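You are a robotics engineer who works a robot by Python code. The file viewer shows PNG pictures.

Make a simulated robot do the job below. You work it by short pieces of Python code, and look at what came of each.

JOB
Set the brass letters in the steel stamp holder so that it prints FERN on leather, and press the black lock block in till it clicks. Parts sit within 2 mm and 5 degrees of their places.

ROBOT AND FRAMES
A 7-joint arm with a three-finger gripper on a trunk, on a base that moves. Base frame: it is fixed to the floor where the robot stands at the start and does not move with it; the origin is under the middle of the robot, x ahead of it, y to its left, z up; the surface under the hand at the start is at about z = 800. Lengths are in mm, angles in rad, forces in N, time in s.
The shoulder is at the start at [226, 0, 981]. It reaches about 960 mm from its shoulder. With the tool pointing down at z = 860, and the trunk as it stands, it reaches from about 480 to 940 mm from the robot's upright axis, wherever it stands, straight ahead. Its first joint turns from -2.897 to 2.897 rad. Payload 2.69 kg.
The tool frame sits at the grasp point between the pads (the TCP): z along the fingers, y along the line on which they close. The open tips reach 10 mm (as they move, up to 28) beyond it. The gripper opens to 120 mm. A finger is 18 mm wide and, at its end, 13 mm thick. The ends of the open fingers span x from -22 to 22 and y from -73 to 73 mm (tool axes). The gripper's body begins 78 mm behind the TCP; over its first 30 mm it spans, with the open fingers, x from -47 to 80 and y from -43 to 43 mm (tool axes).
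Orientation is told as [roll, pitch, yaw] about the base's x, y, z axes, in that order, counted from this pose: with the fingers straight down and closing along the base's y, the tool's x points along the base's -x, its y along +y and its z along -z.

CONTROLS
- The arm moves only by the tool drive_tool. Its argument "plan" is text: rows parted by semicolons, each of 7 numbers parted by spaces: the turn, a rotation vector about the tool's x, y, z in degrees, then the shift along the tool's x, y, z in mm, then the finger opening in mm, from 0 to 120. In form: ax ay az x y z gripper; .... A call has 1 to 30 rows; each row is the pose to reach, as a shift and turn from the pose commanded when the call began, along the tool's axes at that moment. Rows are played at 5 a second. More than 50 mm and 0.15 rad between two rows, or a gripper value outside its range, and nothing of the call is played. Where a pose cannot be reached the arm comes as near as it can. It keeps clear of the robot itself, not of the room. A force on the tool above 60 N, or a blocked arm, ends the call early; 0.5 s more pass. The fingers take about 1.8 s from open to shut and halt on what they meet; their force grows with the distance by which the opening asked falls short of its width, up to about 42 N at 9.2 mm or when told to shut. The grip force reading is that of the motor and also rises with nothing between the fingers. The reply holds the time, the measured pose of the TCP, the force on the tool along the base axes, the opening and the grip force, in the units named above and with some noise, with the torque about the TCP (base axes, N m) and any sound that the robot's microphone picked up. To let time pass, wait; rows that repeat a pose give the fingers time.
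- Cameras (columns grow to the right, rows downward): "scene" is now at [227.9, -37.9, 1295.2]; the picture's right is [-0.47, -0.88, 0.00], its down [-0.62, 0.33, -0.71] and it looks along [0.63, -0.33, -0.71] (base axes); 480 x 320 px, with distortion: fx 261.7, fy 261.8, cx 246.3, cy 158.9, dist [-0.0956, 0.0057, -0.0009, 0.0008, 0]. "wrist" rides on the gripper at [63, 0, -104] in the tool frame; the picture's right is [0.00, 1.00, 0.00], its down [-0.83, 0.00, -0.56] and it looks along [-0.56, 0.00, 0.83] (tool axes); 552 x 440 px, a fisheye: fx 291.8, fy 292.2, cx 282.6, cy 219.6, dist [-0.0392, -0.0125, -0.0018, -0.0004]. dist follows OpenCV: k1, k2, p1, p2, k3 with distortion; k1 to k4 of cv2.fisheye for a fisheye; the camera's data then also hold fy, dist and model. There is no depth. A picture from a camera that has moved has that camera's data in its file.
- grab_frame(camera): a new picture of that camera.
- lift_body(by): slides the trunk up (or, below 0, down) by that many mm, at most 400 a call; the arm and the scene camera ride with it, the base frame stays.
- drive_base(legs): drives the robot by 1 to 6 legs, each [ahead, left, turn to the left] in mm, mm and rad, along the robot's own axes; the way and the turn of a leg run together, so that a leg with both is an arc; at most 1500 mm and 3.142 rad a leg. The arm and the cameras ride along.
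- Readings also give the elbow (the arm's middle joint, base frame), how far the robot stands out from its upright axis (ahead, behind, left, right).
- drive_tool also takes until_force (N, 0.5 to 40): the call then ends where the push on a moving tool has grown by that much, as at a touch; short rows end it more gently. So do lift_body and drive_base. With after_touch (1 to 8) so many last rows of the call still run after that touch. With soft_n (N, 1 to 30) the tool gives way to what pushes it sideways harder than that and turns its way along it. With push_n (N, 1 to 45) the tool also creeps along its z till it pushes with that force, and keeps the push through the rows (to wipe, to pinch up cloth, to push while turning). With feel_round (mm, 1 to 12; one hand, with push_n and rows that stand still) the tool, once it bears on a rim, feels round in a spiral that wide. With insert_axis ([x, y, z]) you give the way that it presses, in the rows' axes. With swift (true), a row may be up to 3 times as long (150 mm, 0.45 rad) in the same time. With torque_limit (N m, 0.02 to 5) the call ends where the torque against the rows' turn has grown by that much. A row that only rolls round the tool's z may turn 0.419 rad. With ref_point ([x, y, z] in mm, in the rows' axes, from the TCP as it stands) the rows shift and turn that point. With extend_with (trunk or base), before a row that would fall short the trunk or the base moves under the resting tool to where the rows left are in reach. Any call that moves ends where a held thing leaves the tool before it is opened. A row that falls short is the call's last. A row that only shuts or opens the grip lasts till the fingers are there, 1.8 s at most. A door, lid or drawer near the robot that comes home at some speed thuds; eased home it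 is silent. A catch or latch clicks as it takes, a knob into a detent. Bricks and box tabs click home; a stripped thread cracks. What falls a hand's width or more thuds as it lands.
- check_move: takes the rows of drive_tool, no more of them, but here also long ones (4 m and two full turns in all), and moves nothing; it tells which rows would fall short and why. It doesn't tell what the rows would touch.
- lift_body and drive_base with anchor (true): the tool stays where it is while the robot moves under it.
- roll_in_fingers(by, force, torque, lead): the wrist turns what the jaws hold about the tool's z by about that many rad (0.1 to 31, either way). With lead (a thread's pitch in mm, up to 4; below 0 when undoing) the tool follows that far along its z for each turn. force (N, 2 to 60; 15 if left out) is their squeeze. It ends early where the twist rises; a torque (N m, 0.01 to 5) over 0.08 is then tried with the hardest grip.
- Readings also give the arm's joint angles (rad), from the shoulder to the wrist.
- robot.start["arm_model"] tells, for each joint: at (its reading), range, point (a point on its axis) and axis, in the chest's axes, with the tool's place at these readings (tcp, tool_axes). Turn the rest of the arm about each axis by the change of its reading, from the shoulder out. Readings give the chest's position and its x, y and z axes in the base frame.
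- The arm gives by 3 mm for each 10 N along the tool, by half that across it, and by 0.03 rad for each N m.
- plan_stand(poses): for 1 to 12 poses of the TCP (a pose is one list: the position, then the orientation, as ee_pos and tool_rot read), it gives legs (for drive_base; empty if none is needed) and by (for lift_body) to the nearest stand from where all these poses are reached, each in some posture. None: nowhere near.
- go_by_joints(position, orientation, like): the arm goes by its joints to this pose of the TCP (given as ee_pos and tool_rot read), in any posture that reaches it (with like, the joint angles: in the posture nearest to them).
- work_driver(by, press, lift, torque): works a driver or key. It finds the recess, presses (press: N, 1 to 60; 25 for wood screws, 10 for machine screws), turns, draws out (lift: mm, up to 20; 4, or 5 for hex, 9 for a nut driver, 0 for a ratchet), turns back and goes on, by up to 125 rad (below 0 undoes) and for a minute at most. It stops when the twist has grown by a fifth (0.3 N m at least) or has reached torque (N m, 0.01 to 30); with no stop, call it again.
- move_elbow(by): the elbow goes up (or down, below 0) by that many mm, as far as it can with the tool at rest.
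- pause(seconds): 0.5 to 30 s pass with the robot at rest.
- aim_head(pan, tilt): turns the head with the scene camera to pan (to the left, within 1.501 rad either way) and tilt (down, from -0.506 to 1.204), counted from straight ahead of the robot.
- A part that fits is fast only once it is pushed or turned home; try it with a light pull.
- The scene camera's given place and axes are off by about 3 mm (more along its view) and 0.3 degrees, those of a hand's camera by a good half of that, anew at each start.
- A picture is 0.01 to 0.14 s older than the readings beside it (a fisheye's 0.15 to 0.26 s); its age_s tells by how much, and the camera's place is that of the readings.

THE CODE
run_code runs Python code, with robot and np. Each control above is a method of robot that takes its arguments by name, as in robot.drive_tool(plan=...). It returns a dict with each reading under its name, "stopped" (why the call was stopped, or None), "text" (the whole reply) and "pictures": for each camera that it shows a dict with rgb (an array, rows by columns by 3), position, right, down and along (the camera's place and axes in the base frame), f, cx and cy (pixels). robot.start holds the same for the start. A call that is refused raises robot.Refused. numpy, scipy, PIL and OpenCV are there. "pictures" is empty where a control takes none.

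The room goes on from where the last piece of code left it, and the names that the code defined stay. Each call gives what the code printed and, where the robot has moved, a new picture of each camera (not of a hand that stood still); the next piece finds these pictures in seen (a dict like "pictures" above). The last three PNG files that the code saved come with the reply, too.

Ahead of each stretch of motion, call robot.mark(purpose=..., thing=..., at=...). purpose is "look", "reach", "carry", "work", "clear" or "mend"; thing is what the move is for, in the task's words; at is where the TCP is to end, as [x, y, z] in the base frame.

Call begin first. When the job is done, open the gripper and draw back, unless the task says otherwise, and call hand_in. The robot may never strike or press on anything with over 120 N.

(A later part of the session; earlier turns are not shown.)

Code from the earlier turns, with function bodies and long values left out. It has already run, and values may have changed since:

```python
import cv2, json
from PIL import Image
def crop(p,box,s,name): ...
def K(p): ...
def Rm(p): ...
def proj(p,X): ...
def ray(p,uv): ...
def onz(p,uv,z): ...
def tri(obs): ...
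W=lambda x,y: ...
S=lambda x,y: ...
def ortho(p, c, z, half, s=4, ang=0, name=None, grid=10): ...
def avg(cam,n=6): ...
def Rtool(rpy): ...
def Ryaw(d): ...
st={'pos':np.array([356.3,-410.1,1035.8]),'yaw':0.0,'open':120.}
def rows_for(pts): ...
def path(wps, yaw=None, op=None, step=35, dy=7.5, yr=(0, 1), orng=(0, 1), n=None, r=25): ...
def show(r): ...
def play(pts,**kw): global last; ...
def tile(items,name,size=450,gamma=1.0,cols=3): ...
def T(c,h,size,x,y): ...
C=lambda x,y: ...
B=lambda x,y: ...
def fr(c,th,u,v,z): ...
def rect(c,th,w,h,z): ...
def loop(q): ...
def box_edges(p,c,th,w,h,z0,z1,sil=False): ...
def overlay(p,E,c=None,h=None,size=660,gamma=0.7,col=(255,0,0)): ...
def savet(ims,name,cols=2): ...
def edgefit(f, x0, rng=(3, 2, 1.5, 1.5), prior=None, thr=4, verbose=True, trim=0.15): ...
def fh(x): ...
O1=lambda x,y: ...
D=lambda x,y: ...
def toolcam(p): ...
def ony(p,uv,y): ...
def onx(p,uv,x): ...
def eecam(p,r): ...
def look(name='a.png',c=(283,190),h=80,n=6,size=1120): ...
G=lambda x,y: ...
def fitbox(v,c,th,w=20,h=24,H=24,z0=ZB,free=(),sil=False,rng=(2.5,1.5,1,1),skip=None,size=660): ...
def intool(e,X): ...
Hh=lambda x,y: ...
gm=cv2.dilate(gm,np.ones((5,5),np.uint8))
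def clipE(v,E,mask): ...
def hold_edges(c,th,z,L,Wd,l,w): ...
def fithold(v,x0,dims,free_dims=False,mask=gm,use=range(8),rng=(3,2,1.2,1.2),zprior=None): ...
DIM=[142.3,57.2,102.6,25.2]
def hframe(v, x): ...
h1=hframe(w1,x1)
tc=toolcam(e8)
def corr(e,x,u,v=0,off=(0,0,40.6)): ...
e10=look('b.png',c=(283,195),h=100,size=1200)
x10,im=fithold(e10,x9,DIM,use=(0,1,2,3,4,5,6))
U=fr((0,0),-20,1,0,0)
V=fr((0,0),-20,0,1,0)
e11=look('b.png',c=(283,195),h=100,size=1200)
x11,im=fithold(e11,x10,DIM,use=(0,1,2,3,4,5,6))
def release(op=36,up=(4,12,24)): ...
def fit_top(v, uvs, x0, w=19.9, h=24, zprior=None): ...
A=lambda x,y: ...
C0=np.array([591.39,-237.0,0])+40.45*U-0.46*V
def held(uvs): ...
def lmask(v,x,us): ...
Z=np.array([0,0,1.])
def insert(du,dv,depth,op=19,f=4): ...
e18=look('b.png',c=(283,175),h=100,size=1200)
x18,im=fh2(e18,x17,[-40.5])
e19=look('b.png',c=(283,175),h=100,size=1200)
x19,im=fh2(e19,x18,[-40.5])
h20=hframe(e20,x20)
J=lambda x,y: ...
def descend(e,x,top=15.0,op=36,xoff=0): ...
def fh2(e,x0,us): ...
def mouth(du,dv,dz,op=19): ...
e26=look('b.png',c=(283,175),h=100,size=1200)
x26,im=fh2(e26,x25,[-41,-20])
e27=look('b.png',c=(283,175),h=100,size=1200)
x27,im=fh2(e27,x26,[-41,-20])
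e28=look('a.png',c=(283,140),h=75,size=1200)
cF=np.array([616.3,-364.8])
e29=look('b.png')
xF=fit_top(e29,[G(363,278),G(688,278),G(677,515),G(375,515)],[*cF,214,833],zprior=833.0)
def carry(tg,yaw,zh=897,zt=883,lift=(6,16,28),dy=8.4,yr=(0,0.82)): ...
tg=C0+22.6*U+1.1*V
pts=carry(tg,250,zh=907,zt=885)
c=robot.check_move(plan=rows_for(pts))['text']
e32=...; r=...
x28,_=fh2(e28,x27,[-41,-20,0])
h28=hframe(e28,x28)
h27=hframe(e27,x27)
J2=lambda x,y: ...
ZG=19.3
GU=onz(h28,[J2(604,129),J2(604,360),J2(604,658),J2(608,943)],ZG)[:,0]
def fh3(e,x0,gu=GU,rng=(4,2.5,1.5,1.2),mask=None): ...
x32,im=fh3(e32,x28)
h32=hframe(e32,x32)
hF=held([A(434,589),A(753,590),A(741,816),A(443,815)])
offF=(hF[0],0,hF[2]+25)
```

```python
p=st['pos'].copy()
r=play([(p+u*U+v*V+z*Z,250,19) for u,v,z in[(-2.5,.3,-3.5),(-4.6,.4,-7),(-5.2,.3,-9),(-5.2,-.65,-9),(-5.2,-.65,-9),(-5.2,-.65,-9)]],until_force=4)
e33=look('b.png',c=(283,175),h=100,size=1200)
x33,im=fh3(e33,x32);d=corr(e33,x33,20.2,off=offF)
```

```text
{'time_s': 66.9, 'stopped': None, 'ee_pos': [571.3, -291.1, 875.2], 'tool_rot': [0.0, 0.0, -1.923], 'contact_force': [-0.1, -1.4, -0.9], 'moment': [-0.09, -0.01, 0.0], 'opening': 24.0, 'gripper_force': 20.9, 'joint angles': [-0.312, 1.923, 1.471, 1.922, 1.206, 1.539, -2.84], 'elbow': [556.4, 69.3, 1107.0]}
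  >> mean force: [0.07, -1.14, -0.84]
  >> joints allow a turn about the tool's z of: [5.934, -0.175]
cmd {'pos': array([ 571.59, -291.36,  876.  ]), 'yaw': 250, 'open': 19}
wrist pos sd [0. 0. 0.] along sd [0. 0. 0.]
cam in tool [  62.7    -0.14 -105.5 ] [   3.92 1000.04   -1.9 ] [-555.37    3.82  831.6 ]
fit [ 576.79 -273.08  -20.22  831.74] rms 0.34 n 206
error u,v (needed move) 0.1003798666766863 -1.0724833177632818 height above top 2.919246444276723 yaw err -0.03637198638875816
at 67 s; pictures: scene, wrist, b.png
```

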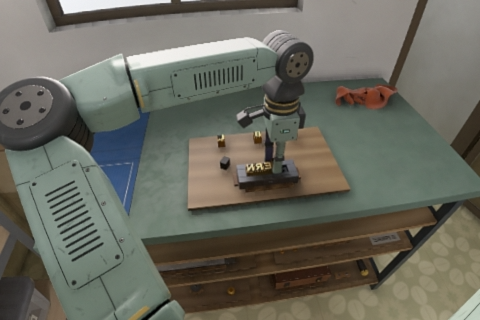

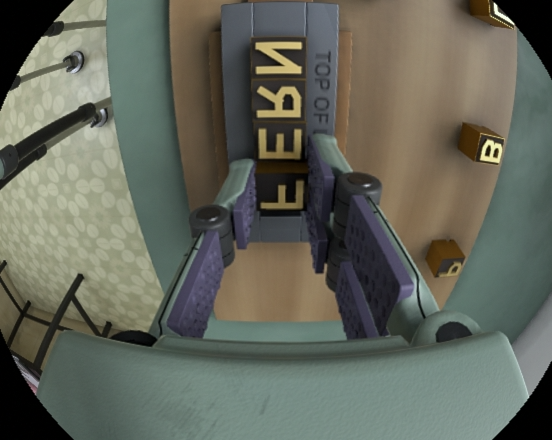

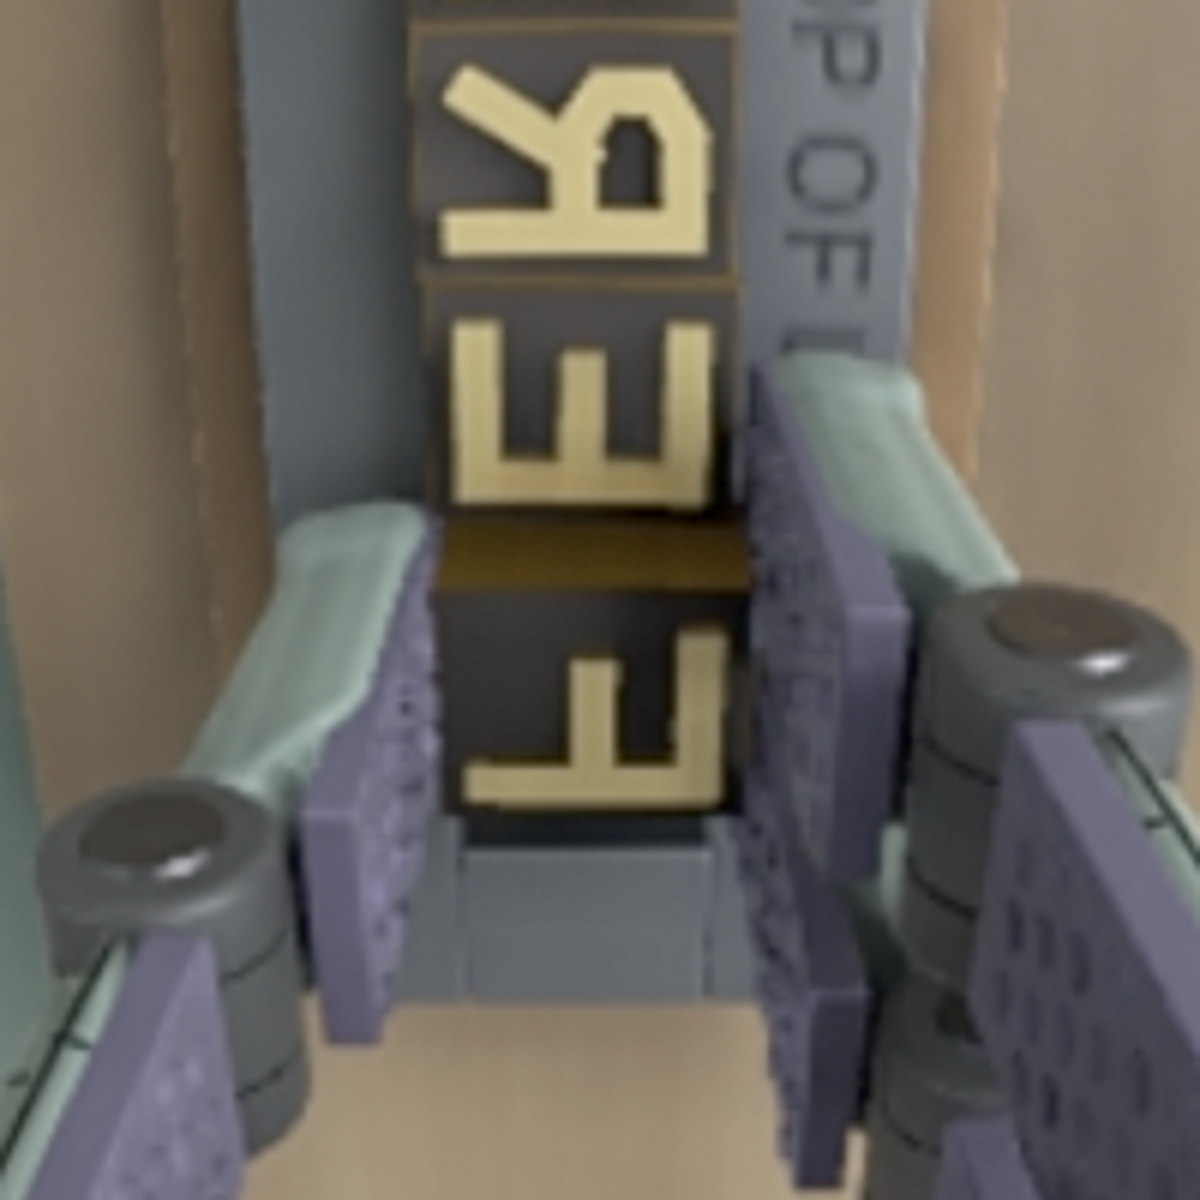

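```python
p=st['pos']+0.3*U-1.1*V-0.3*Z
r=play([(p,250,19)]*3,until_force=4)
e34=look('a.png',c=(283,175),h=100,size=1200)
x34,im=fh3(e34,x33);d=corr(e34,x34,20.2,off=offF)
dv=float(d@V)
if abs(dv)<0.6:
    r=insert(0,dv*0.7,9.6)
    e35=look('b.png',c=(283,175),h=100,size=1200)
    x35,im=fh3(e35,x34);d=corr(e35,x35,20.2,off=offF)
```

```text
{'time_s': 67.7, 'stopped': None, 'ee_pos': [571.0, -291.7, 875.9], 'tool_rot': [0.0, 0.0, -1.923], 'contact_force': [0.0, -0.4, -0.8], 'moment': [0.0, -0.04, -0.01], 'opening': 24.0, 'gripper_force': 21.0, 'joint angles': [-0.312, 1.923, 1.471, 1.923, 1.206, 1.539, -2.841], 'elbow': [556.4, 69.3, 1107.0]}
  >> mean force: [0.09, -1.09, -1.12]
  >> joints allow a turn about the tool's z of: [5.934, -0.175]
cmd {'pos': array([ 570.46, -291.26,  875.7 ]), 'yaw': 250, 'open': 19}
wrist pos sd [0. 0. 0.] along sd [0. 0. 0.]
cam in tool [  62.41   -1.52 -105.8 ] [   4.87 1000.01   -0.5 ] [-557.36    3.06  830.3 ]
fit [ 577.44 -274.05  -20.14  832.57] rms 0.27 n 162
error u,v (needed move) 0.12928769728191766 -0.03191714342986309 height above top 2.790042363456905 yaw err 0.038822262799840246
{'time_s': 69.9, 'stopped': "stopped in row 7: the force on the tool changed by as much as was asked; the commanded pose now lies on the row's line, as far along as the tool got", 'ee_pos': [570.9, -292.0, 866.6], 'tool_rot': [0.0, 0.0, -1.923], 'contact_force': [-0.1, -0.4, 0.7], 'moment': [0.03, -0.02, 0.01], 'opening': 24.0, 'gripper_force': 21.1, 'joint angles': [-0.311, 1.904, 1.482, 1.934, 1.229, 1.534, -2.85], 'elbow': [559.8, 71.2, 1102.3]}
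  >> joints allow a turn about the tool's z of: [5.934, -0.175]
  >> stopped in row 7: the force on the tool changed by as much as was asked; the commanded pose now lies on the row's line, as far along as the tool got
wrist pos sd [0. 0. 0.] along sd [0. 0. 0.]
cam in tool [  62.56   -1.68 -103.7 ] [   4.14 1000.06    2.3 ] [-555.32    0.5   831.6 ]
fit [ 577.53 -274.47  -20.11  833.02] rms 0.36 n 168
error u,v (needed move) 0.17258927922436743 0.2003618428979959 height above top -6.95619052587972 yaw err 0.06492546307288194
at 70 s; pictures: scene, wrist, a.png, b.png
```

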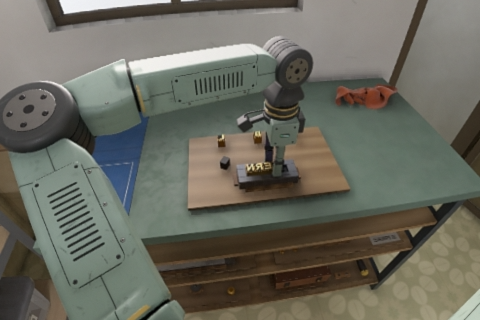

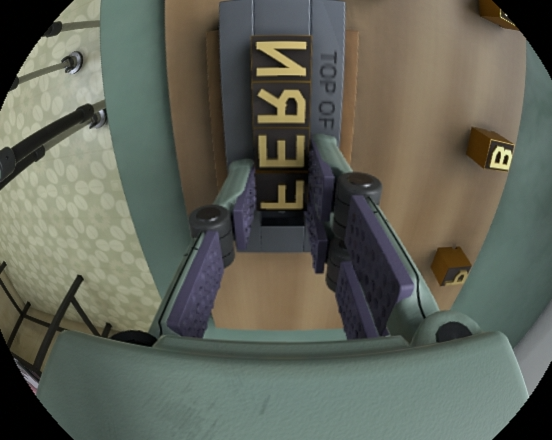

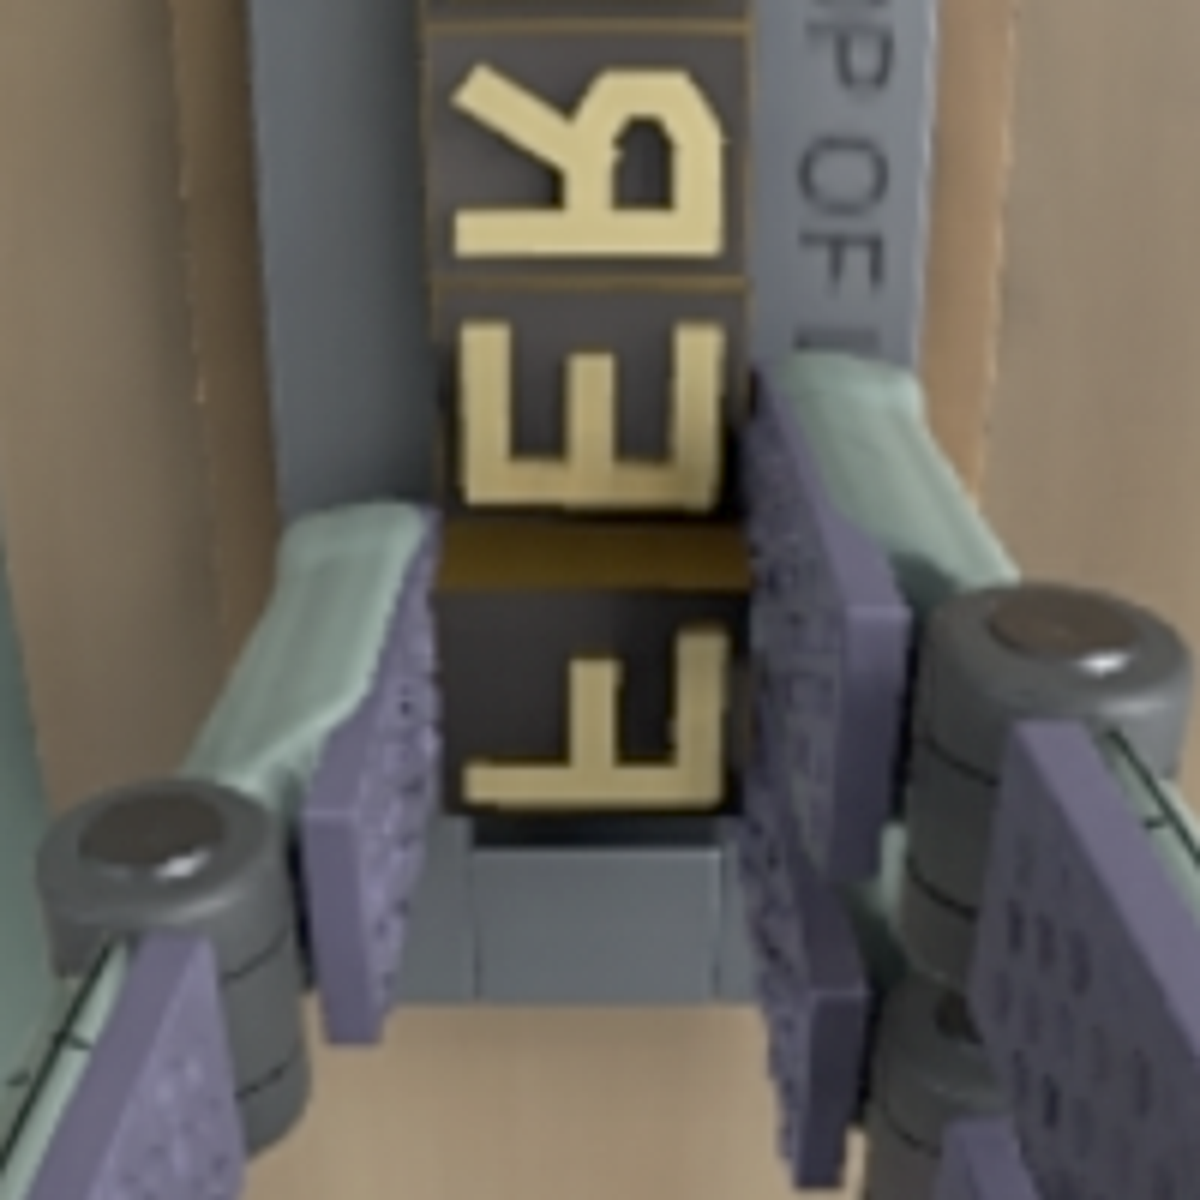

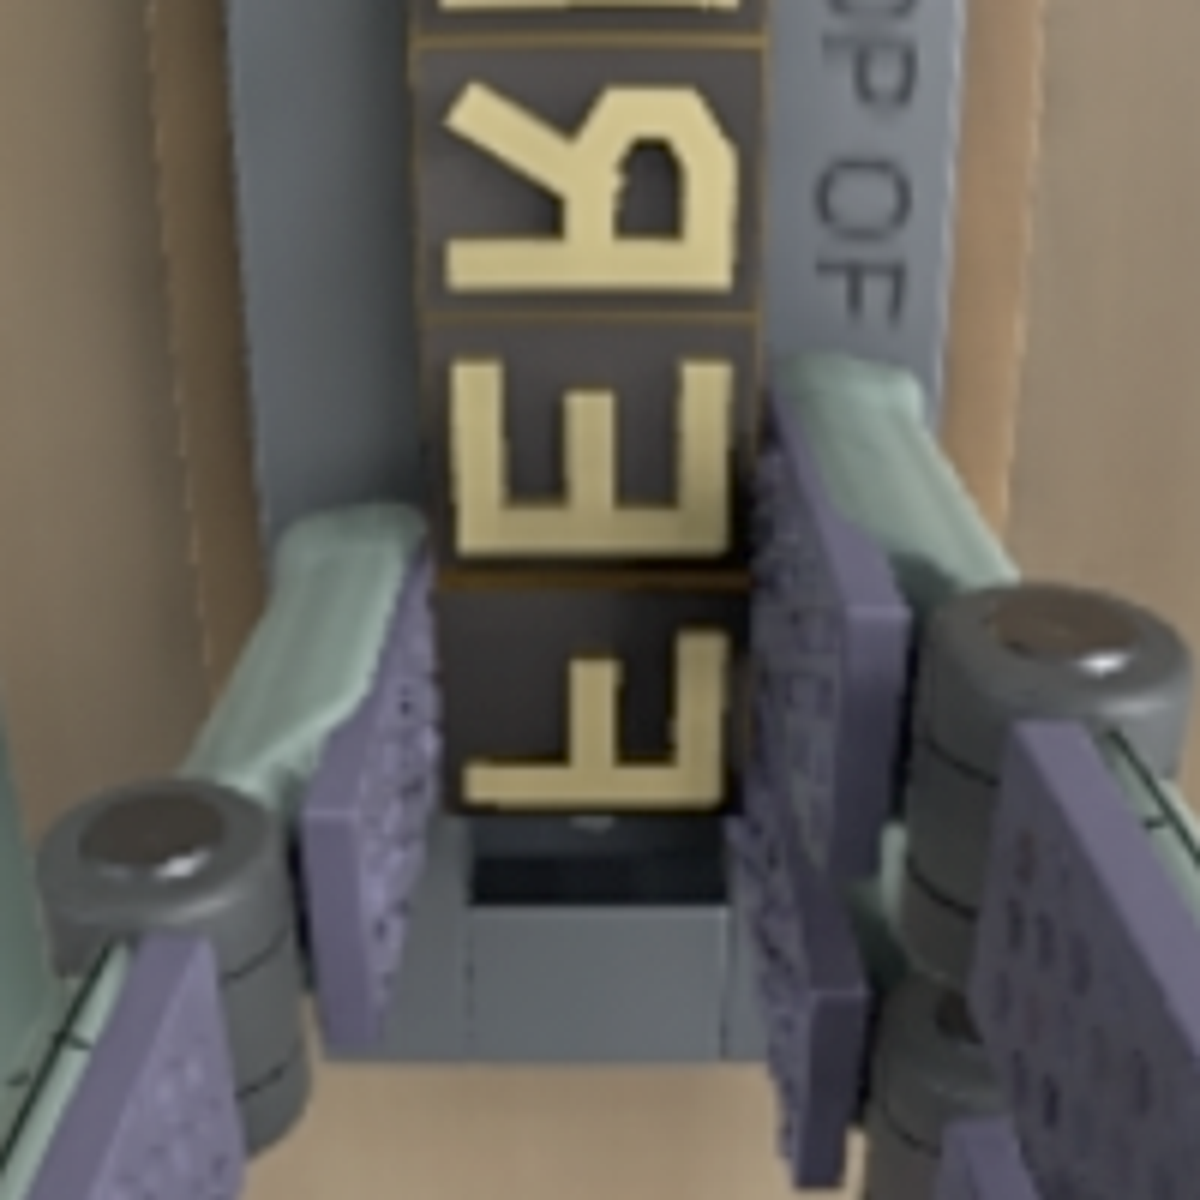

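```python
robot.mark(purpose='clear',thing='brass letter F',at=[570.5,-291.3,892])
r=play(release(up=(5,14,26)))
e36=look('a.png',c=(283,125),h=120,size=1200)
cK=np.array([660.2,-199.8])
robot.mark(purpose='reach',thing='black lock block',at=[*map(float,cK),848])
pts=path([st['pos']+[14,14,4],(*cK,895),(*cK,874)],yaw=216.5,op=36,dy=8.2,step=28,r=18)
r=play(pts+[pts[-1]]*2)
e37=look('b.png')
```

```text
{'time_s': 71.4, 'stopped': None, 'ee_pos': [569.4, -290.8, 893.2], 'tool_rot': [0.0, 0.0, -1.923], 'contact_force': [-0.5, 0.9, 0.5], 'moment': [-0.02, 0.02, -0.02], 'opening': 35.5, 'gripper_force': 0.1, 'joint angles': [-0.316, 1.937, 1.438, 1.909, 1.183, 1.567, -2.838], 'elbow': [556.3, 72.3, 1116.5]}
  >> joints allow a turn about the tool's z of: [5.934, -0.175]
cmd {'pos': array([ 570.44, -291.26,  892.6 ]), 'yaw': 250, 'open': 36}
wrist pos sd [0. 0. 0.] along sd [0. 0. 0.]
cam in tool [  62.81   -0.71 -104.  ] [  5.5  999.99  -0.3 ] [-555.49    3.22  831.5 ]
{'time_s': 73.3, 'stopped': None, 'ee_pos': [659.9, -198.3, 874.2], 'tool_rot': [-0.001, -0.004, -2.501], 'contact_force': [0.2, -0.4, 0.2], 'moment': [0.0, 0.02, 0.0], 'opening': 35.5, 'gripper_force': 0.0, 'joint angles': [-0.518, 1.794, 1.414, 1.834, 1.309, 1.66, -1.986], 'elbow': [546.7, 140.1, 1066.0]}
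  >> mean force: [0.09, 0.09, -0.48]
  >> joints allow a turn about the tool's z of: [4.887, -1.047]
cmd {'pos': array([ 660.2, -199.8,  874. ]), 'yaw': np.float64(216.5), 'open': np.float64(36.0)}
wrist pos sd [0. 0. 0.] along sd [0. 0. 0.]
cam in tool [  62.05   -1.06 -102.15] [   4.49 1000.05   -0.02] [-557.96    2.5   829.84]
at 73 s; pictures: scene, wrist, a.png, b.png
```

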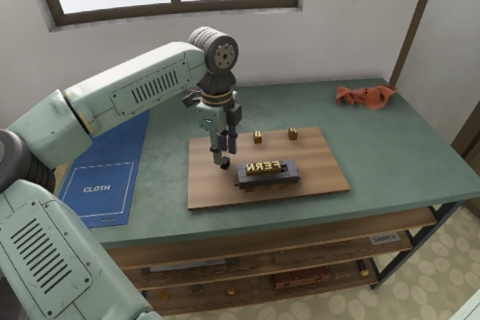

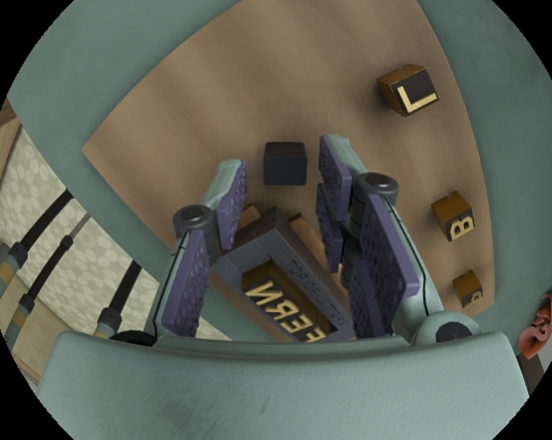

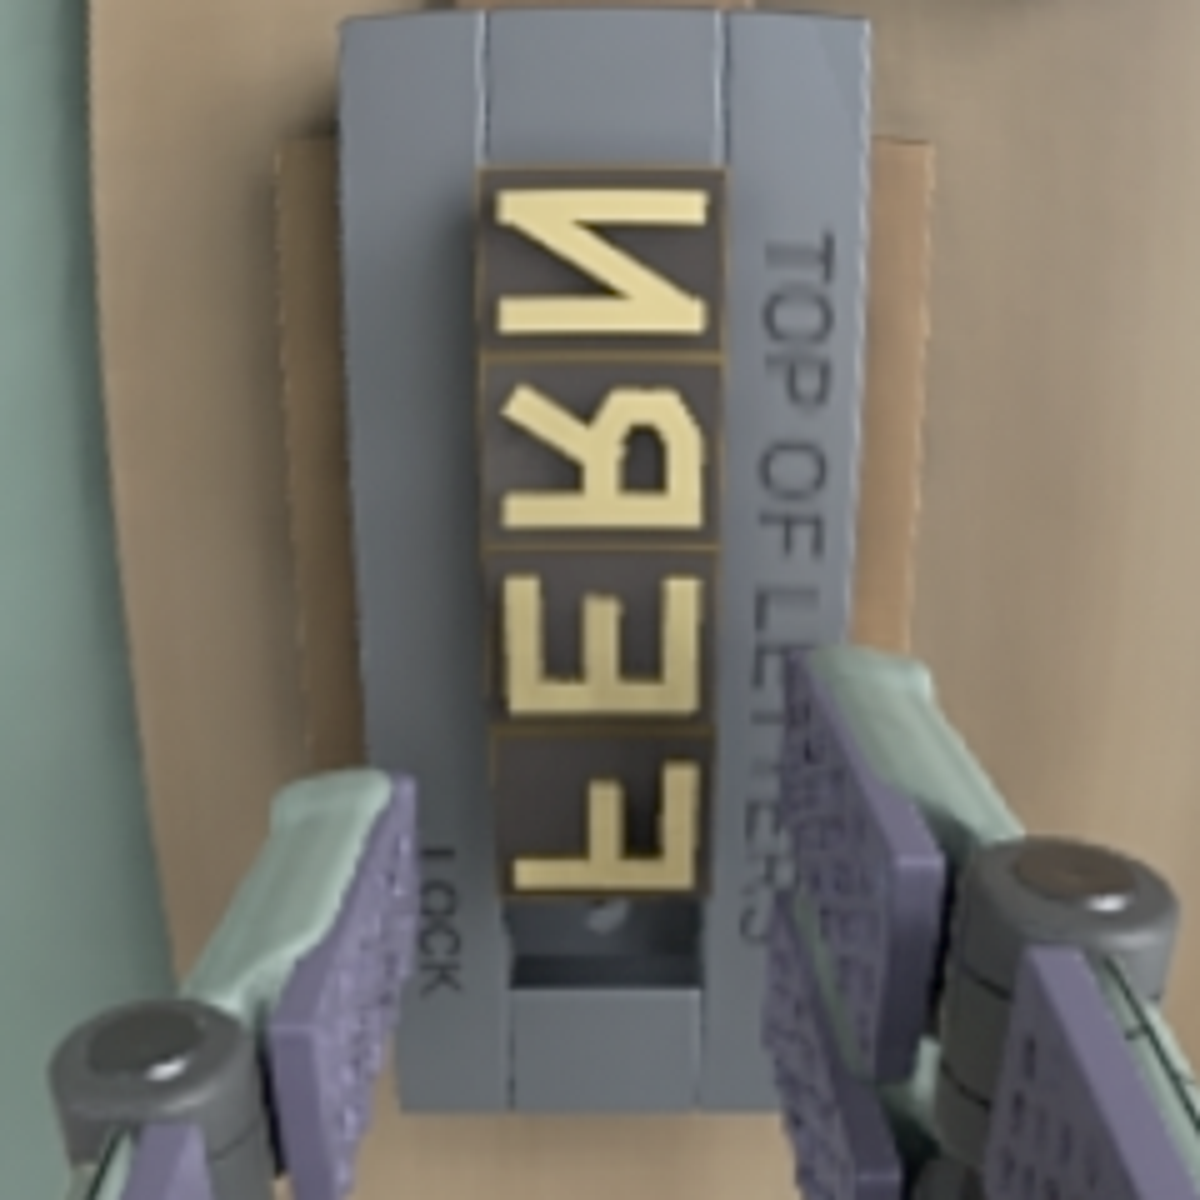

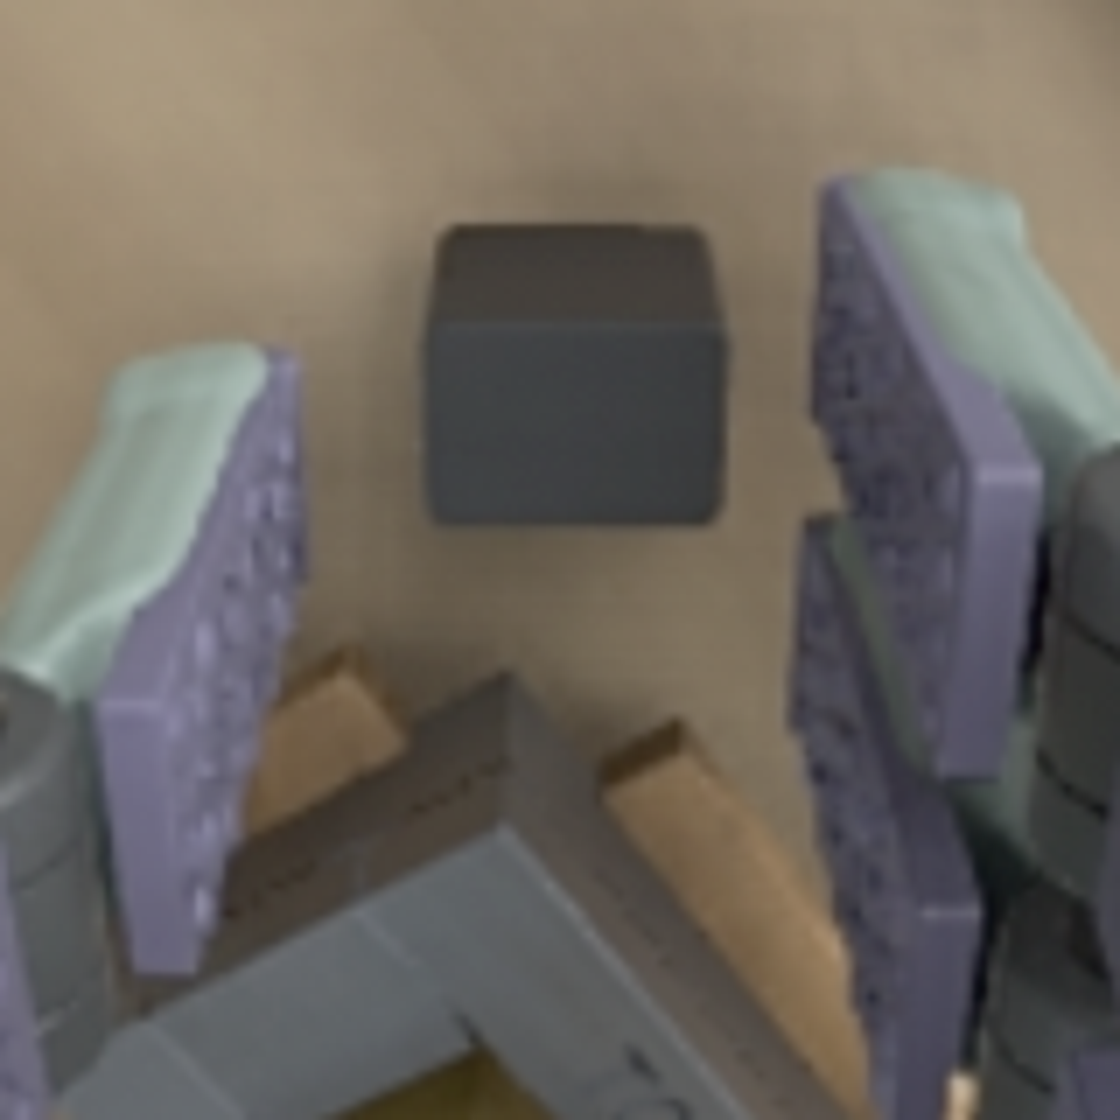

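```python
zb=e37['ee'][2]-(874-808.45)
q=onz(e37,[G(424,324),G(729,328),G(718,528),G(428,526)],zb+24);print(intool(e37,q))
print(intool(e37,onz(e37,[G(440,224),G(708,228)],zb)))
xk,im=fitbox(e37,q.mean(0),-53.5,17.2,22.6,24,z0=zb,free=('w','h','H'));savet([im],'a.png')
r=descend(e37,[xk[0],xk[1],xk[2],zb+25],top=14.3,op=34);e38=look('b.png')
```

```text
[[  6.85  -9.86  41.53]
 [  6.56  13.35  41.51]
 [-10.66  13.11  41.58]
 [-10.51 -10.05  41.6 ]]
[[ 7.   -9.92 65.53]
 [ 6.67 13.33 65.51]]
fit [ 659.13 -200.82  -53.31   17.73   23.57   23.48] rms 0.26 n 136
[[-1.96  1.6  40.56]]
[ 659.43 -202.32  874.  ] 847.75 216.4874988908016
{'time_s': 75.0, 'stopped': None, 'ee_pos': [659.8, -202.5, 847.5], 'tool_rot': [-0.003, -0.006, -2.507], 'contact_force': [-0.4, -0.1, 0.3], 'moment': [-0.04, 0.0, 0.02], 'opening': 35.5, 'gripper_force': 0.1, 'joint angles': [-0.511, 1.765, 1.457, 1.85, 1.347, 1.623, -1.99], 'elbow': [549.9, 144.9, 1056.1]}
  >> joints allow a turn about the tool's z of: [4.887, -1.047]
cmd {'pos': array([ 659.43, -202.32,  847.75]), 'yaw': np.float64(216.4874988908016), 'open': 34}
wrist pos sd [0. 0. 0.] along sd [0. 0. 0.]
cam in tool [  62.23   -1.35 -104.27] [   2.28 1000.04   -0.91] [-554.54    1.98  832.14]
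at 75 s; pictures: scene, wrist, a.png, b.png
```

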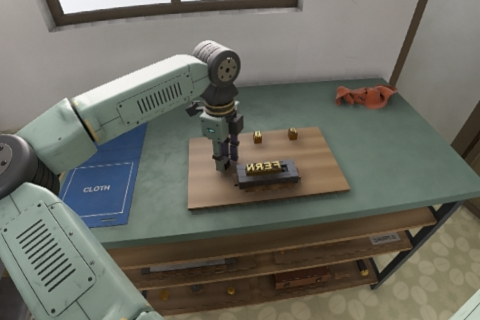

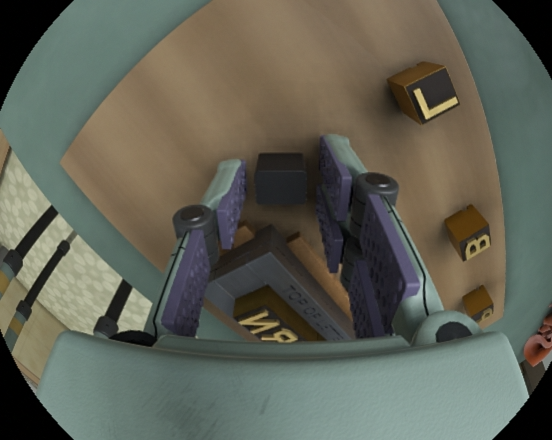

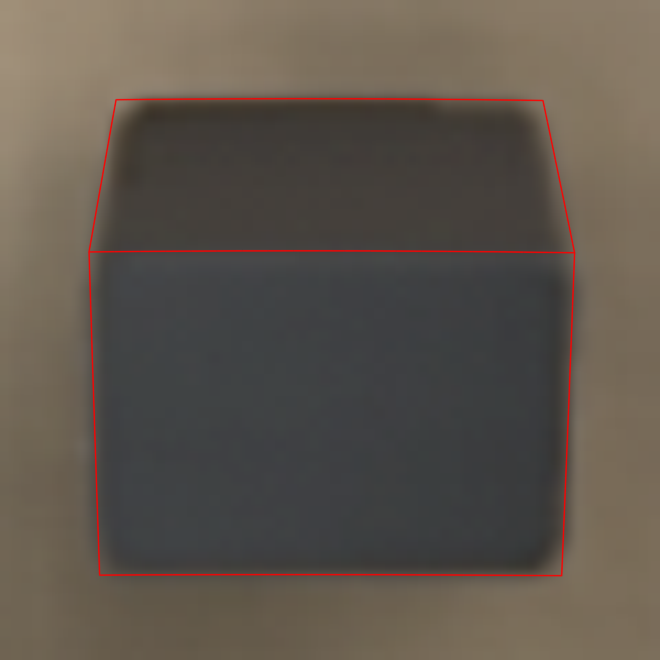

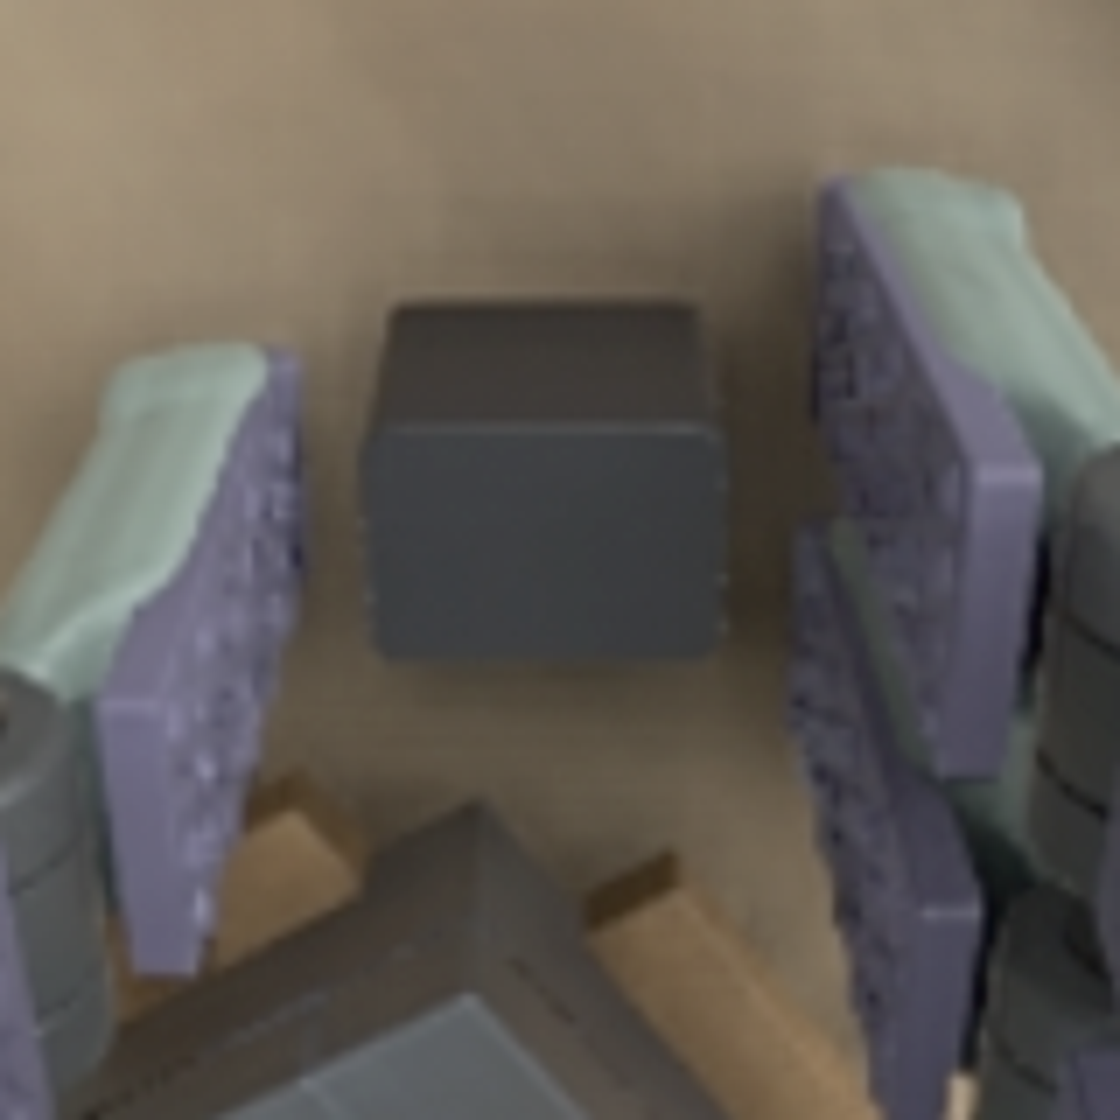

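```python
x36,im=fh3(e36,x35);h36=hframe(e36,x36);h35=hframe(e35,x35)
J3=lambda x,y:T((283,125),120,1200,x,y)
print('held ',onz(h35,[A(590,290),A(592,554),A(594,806)],ZG)[:,0])
print('free ',onz(h36,[J3(602,527),J3(604,711),J3(606,888)],ZG)[:,0])
for n,e,x in[('N',e10,x10),('N',e11,x11),('R',e18,x18),('R',e19,x19),('E',e26,x26),('E',e27,x27),('F',e35,x35)]: print(n,round(e['ee'][2]-x[3],2))
x36b,_=fithold(e36,x36,DIM,mask=lmask(e36,x36,[-41,-20,0,20]),use=(0,1,2,3,4,5,6));h36=hframe(e36,x36b)
print('N glyph a',tri([(h36,J3(601,190)),(h28,J2(604,129)),(h20,J(594,295))]))
print('N glyph b',tri([(h36,J3(601,333)),(h28,J2(604,360)),(h20,J(594,571))]))
print('R glyph b',tri([(h36,J3(602,527)),(h28,J2(604,658))]))
print('E glyph b',tri([(h36,J3(604,711)),(h28,J2(608,943))]))
for z in(15,16,17,18): print(z,onz(h36,[J3(602,167),J3(602,356),J3(602,547),J3(604,730),J3(606,900)],z)[:,0],onz(h36,[J3(479,356),J3(725,356)],z)[:,1])
print('stud',onz(h36,J3(606,914),-2.75))
```

```text
fit [ 576.79 -273.61  -20.21  833.25] rms 0.22 n 184
held  [-13.45   6.68  28.36]
free  [-13.5    6.43  27.19]
N 33.43
N 33.68
R 33.4
R 33.47
E 33.69
E 33.52
F 33.58
fit [ 576.8  -273.6   -20.21  833.24] rms 0.23 n 119
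N glyph a (array([-48.52,  -0.41,  18.05]), [array([ 0.1, -0. ]), array([-0.,  0.]), array([-0., -0.])])
N glyph b (array([-33.55,  -0.42,  18.23]), [array([0., 0.]), array([-0. , -0.1]), array([-0.,  0.])])
R glyph b (array([-13.09,  -0.37,  17.44]), [array([-0.1,  0. ]), array([ 0.1, -0. ])])
E glyph b (array([ 5.13, -0.14, 23.04]), [array([-0.1,  0. ]), array([ 0.1, -0. ])])
15 [-51.1  -30.88 -10.39  10.16  30.86] [-12.58  11.92]
16 [-51.05 -30.97 -10.62   9.79  30.36] [-12.5   11.84]
17 [-51.01 -31.06 -10.85   9.43  29.85] [-12.42  11.76]
18 [-50.96 -31.15 -11.08   9.06  29.35] [-12.34  11.67]
stud [41.84  0.28 -2.75]
at 75 s; pictures: none, as the robot has not moved
```

```python
def hortho(h,c,z,half=15,s=20,gamma=0.6):
    im=ortho(h,c,z,half,s,np.pi/2);im=(255*(im/255.)**gamma).astype(np.uint8).copy()
    hx=half if np.isscalar(half) else half[0]
    for u in range(int(np.ceil((c[0]-hx)/5)*5),int(c[0]+hx),5):
        x=int((u-c[0]+hx)*s);cv2.line(im,(x,0),(x,25),(255,0,0),1);cv2.putText(im,str(u),(x+2,20),0,.5,(255,0,0),1)
    return im
h10=hframe(e10,x10);h26=hframe(e26,x26)
savet([hortho(h,(40,0),z,15,15) for z in(-9,) for h in(h10,h26,h1)]+[hortho(h,(40,0),0,15,15) for h in(h10,h26,h1)],'a.png',3)
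Image.fromarray(np.vstack([hortho(h,(0,0),16,(56,16),12,0.8) for h in(h36,h32,h28)])).save('b.png')
```

```text
at 75 s; pictures: a.png, b.png
```

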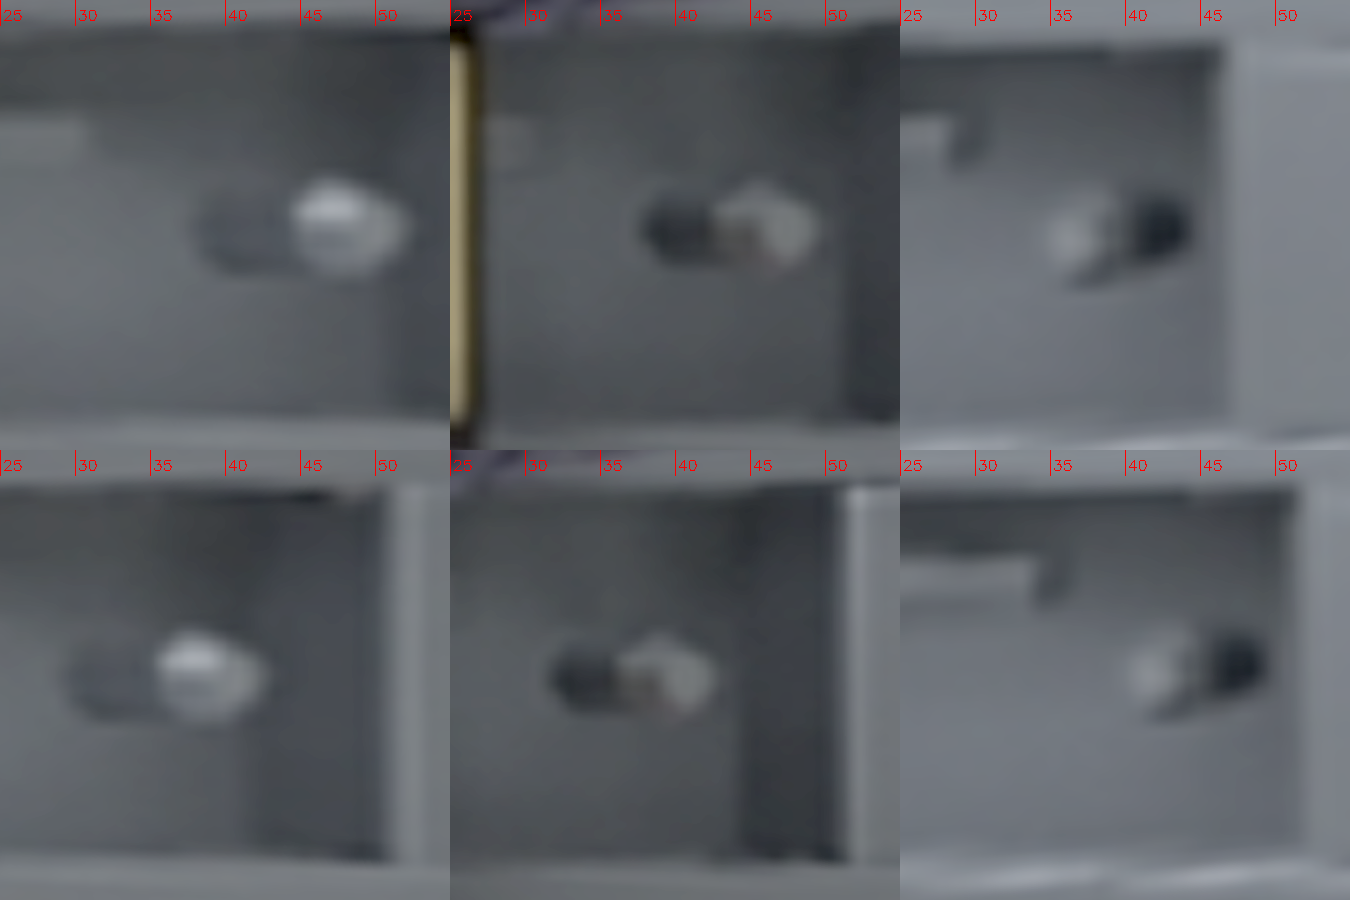

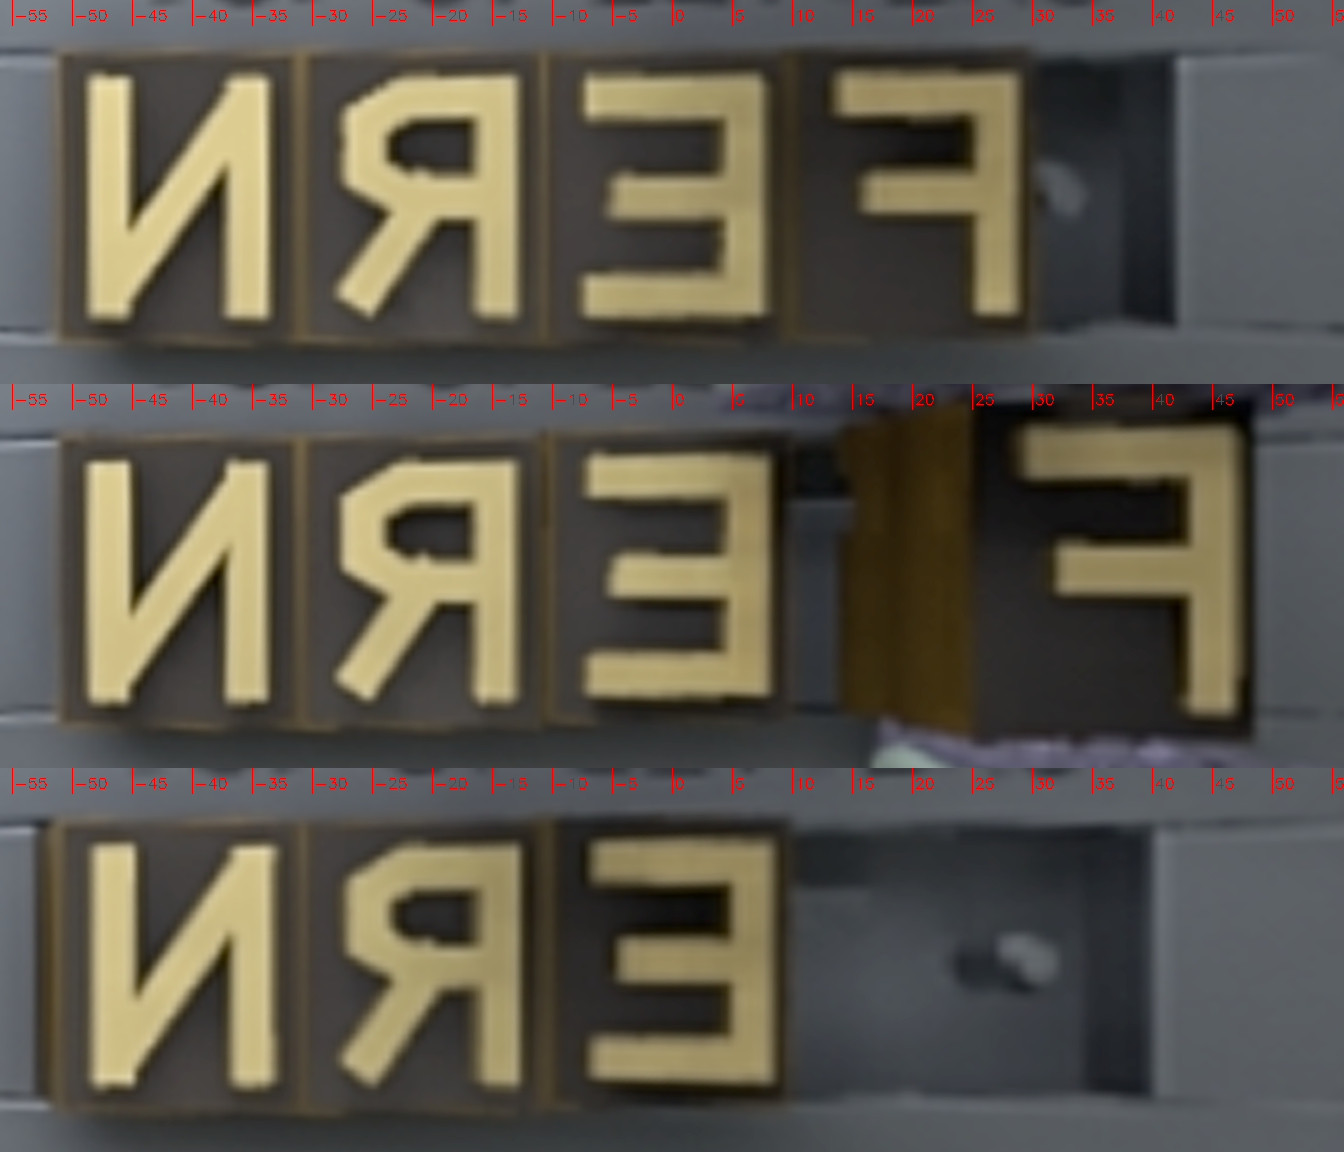

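```python
p=st['pos'].copy();p[2]=853.2;y=st['yaw']
r=play([(p,y,30),(p,y,30),(p,y,15),(p,y,15)])
e39=look('a.png')
assert 20<r['opening']<26
tg=C0+41.0*U+1.3*V
pts=carry(tg,250,zh=914,zt=901,lift=(6,18,34),yr=(0,0.7))
c=robot.check_move(plan=rows_for(pts+[((tg[0],tg[1],860),250,15)]))['text'];print(c,len(pts))
if 'every row is in reach' in c:
    robot.mark(purpose='carry',thing='black lock block',at=[float(tg[0]),float(tg[1]),870])
    r=play(pts);e40=look('b.png',c=(283,125),h=120,size=1200)
```

```text
{'time_s': 76.5, 'stopped': None, 'ee_pos': [658.8, -202.7, 853.6], 'tool_rot': [-0.003, -0.006, -2.507], 'contact_force': [-0.3, 0.5, 0.9], 'moment': [0.01, -0.01, 0.01], 'opening': 23.4, 'gripper_force': 34.2, 'joint angles': [-0.51, 1.772, 1.45, 1.847, 1.34, 1.63, -1.99], 'elbow': [548.8, 138.7, 1059.1]}
  >> mean force: [0.2, -0.04, 0.34]
  >> joints allow a turn about the tool's z of: [4.887, -1.047]
cmd {'pos': array([ 659.43, -202.32,  853.2 ]), 'yaw': np.float64(216.4874988908016), 'open': 15}
wrist pos sd [0. 0. 0.] along sd [0. 0. 0.]
cam in tool [  62.16    0.09 -103.88] [   2.99 1000.07   -3.52] [-553.94    4.54  832.63]
every row is in reach 13
{'time_s': 79.2, 'stopped': None, 'ee_pos': [564.6, -314.0, 901.2], 'tool_rot': [0.0, -0.002, -1.921], 'contact_force': [-0.8, -1.0, -0.1], 'moment': [-0.02, 0.0, 0.02], 'opening': 23.4, 'gripper_force': 33.9, 'joint angles': [-0.25, 1.955, 1.449, 1.861, 1.168, 1.571, -2.855], 'elbow': [558.3, 50.7, 1121.9]}
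  >> mean force: [-0.03, -0.54, -0.25]
  >> joints allow a turn about the tool's z of: [5.934, -0.175]
cmd {'pos': array([ 564.32, -313.83,  901.  ]), 'yaw': np.float64(250.0), 'open': np.float64(15.0)}
wrist pos sd [0. 0. 0.] along sd [0. 0. 0.]
cam in tool [  62.62   -1.12 -103.13] [   3.41 1000.03    0.79] [-557.75    1.31  830.02]
at 79 s; pictures: scene, wrist, a.png, b.png
```

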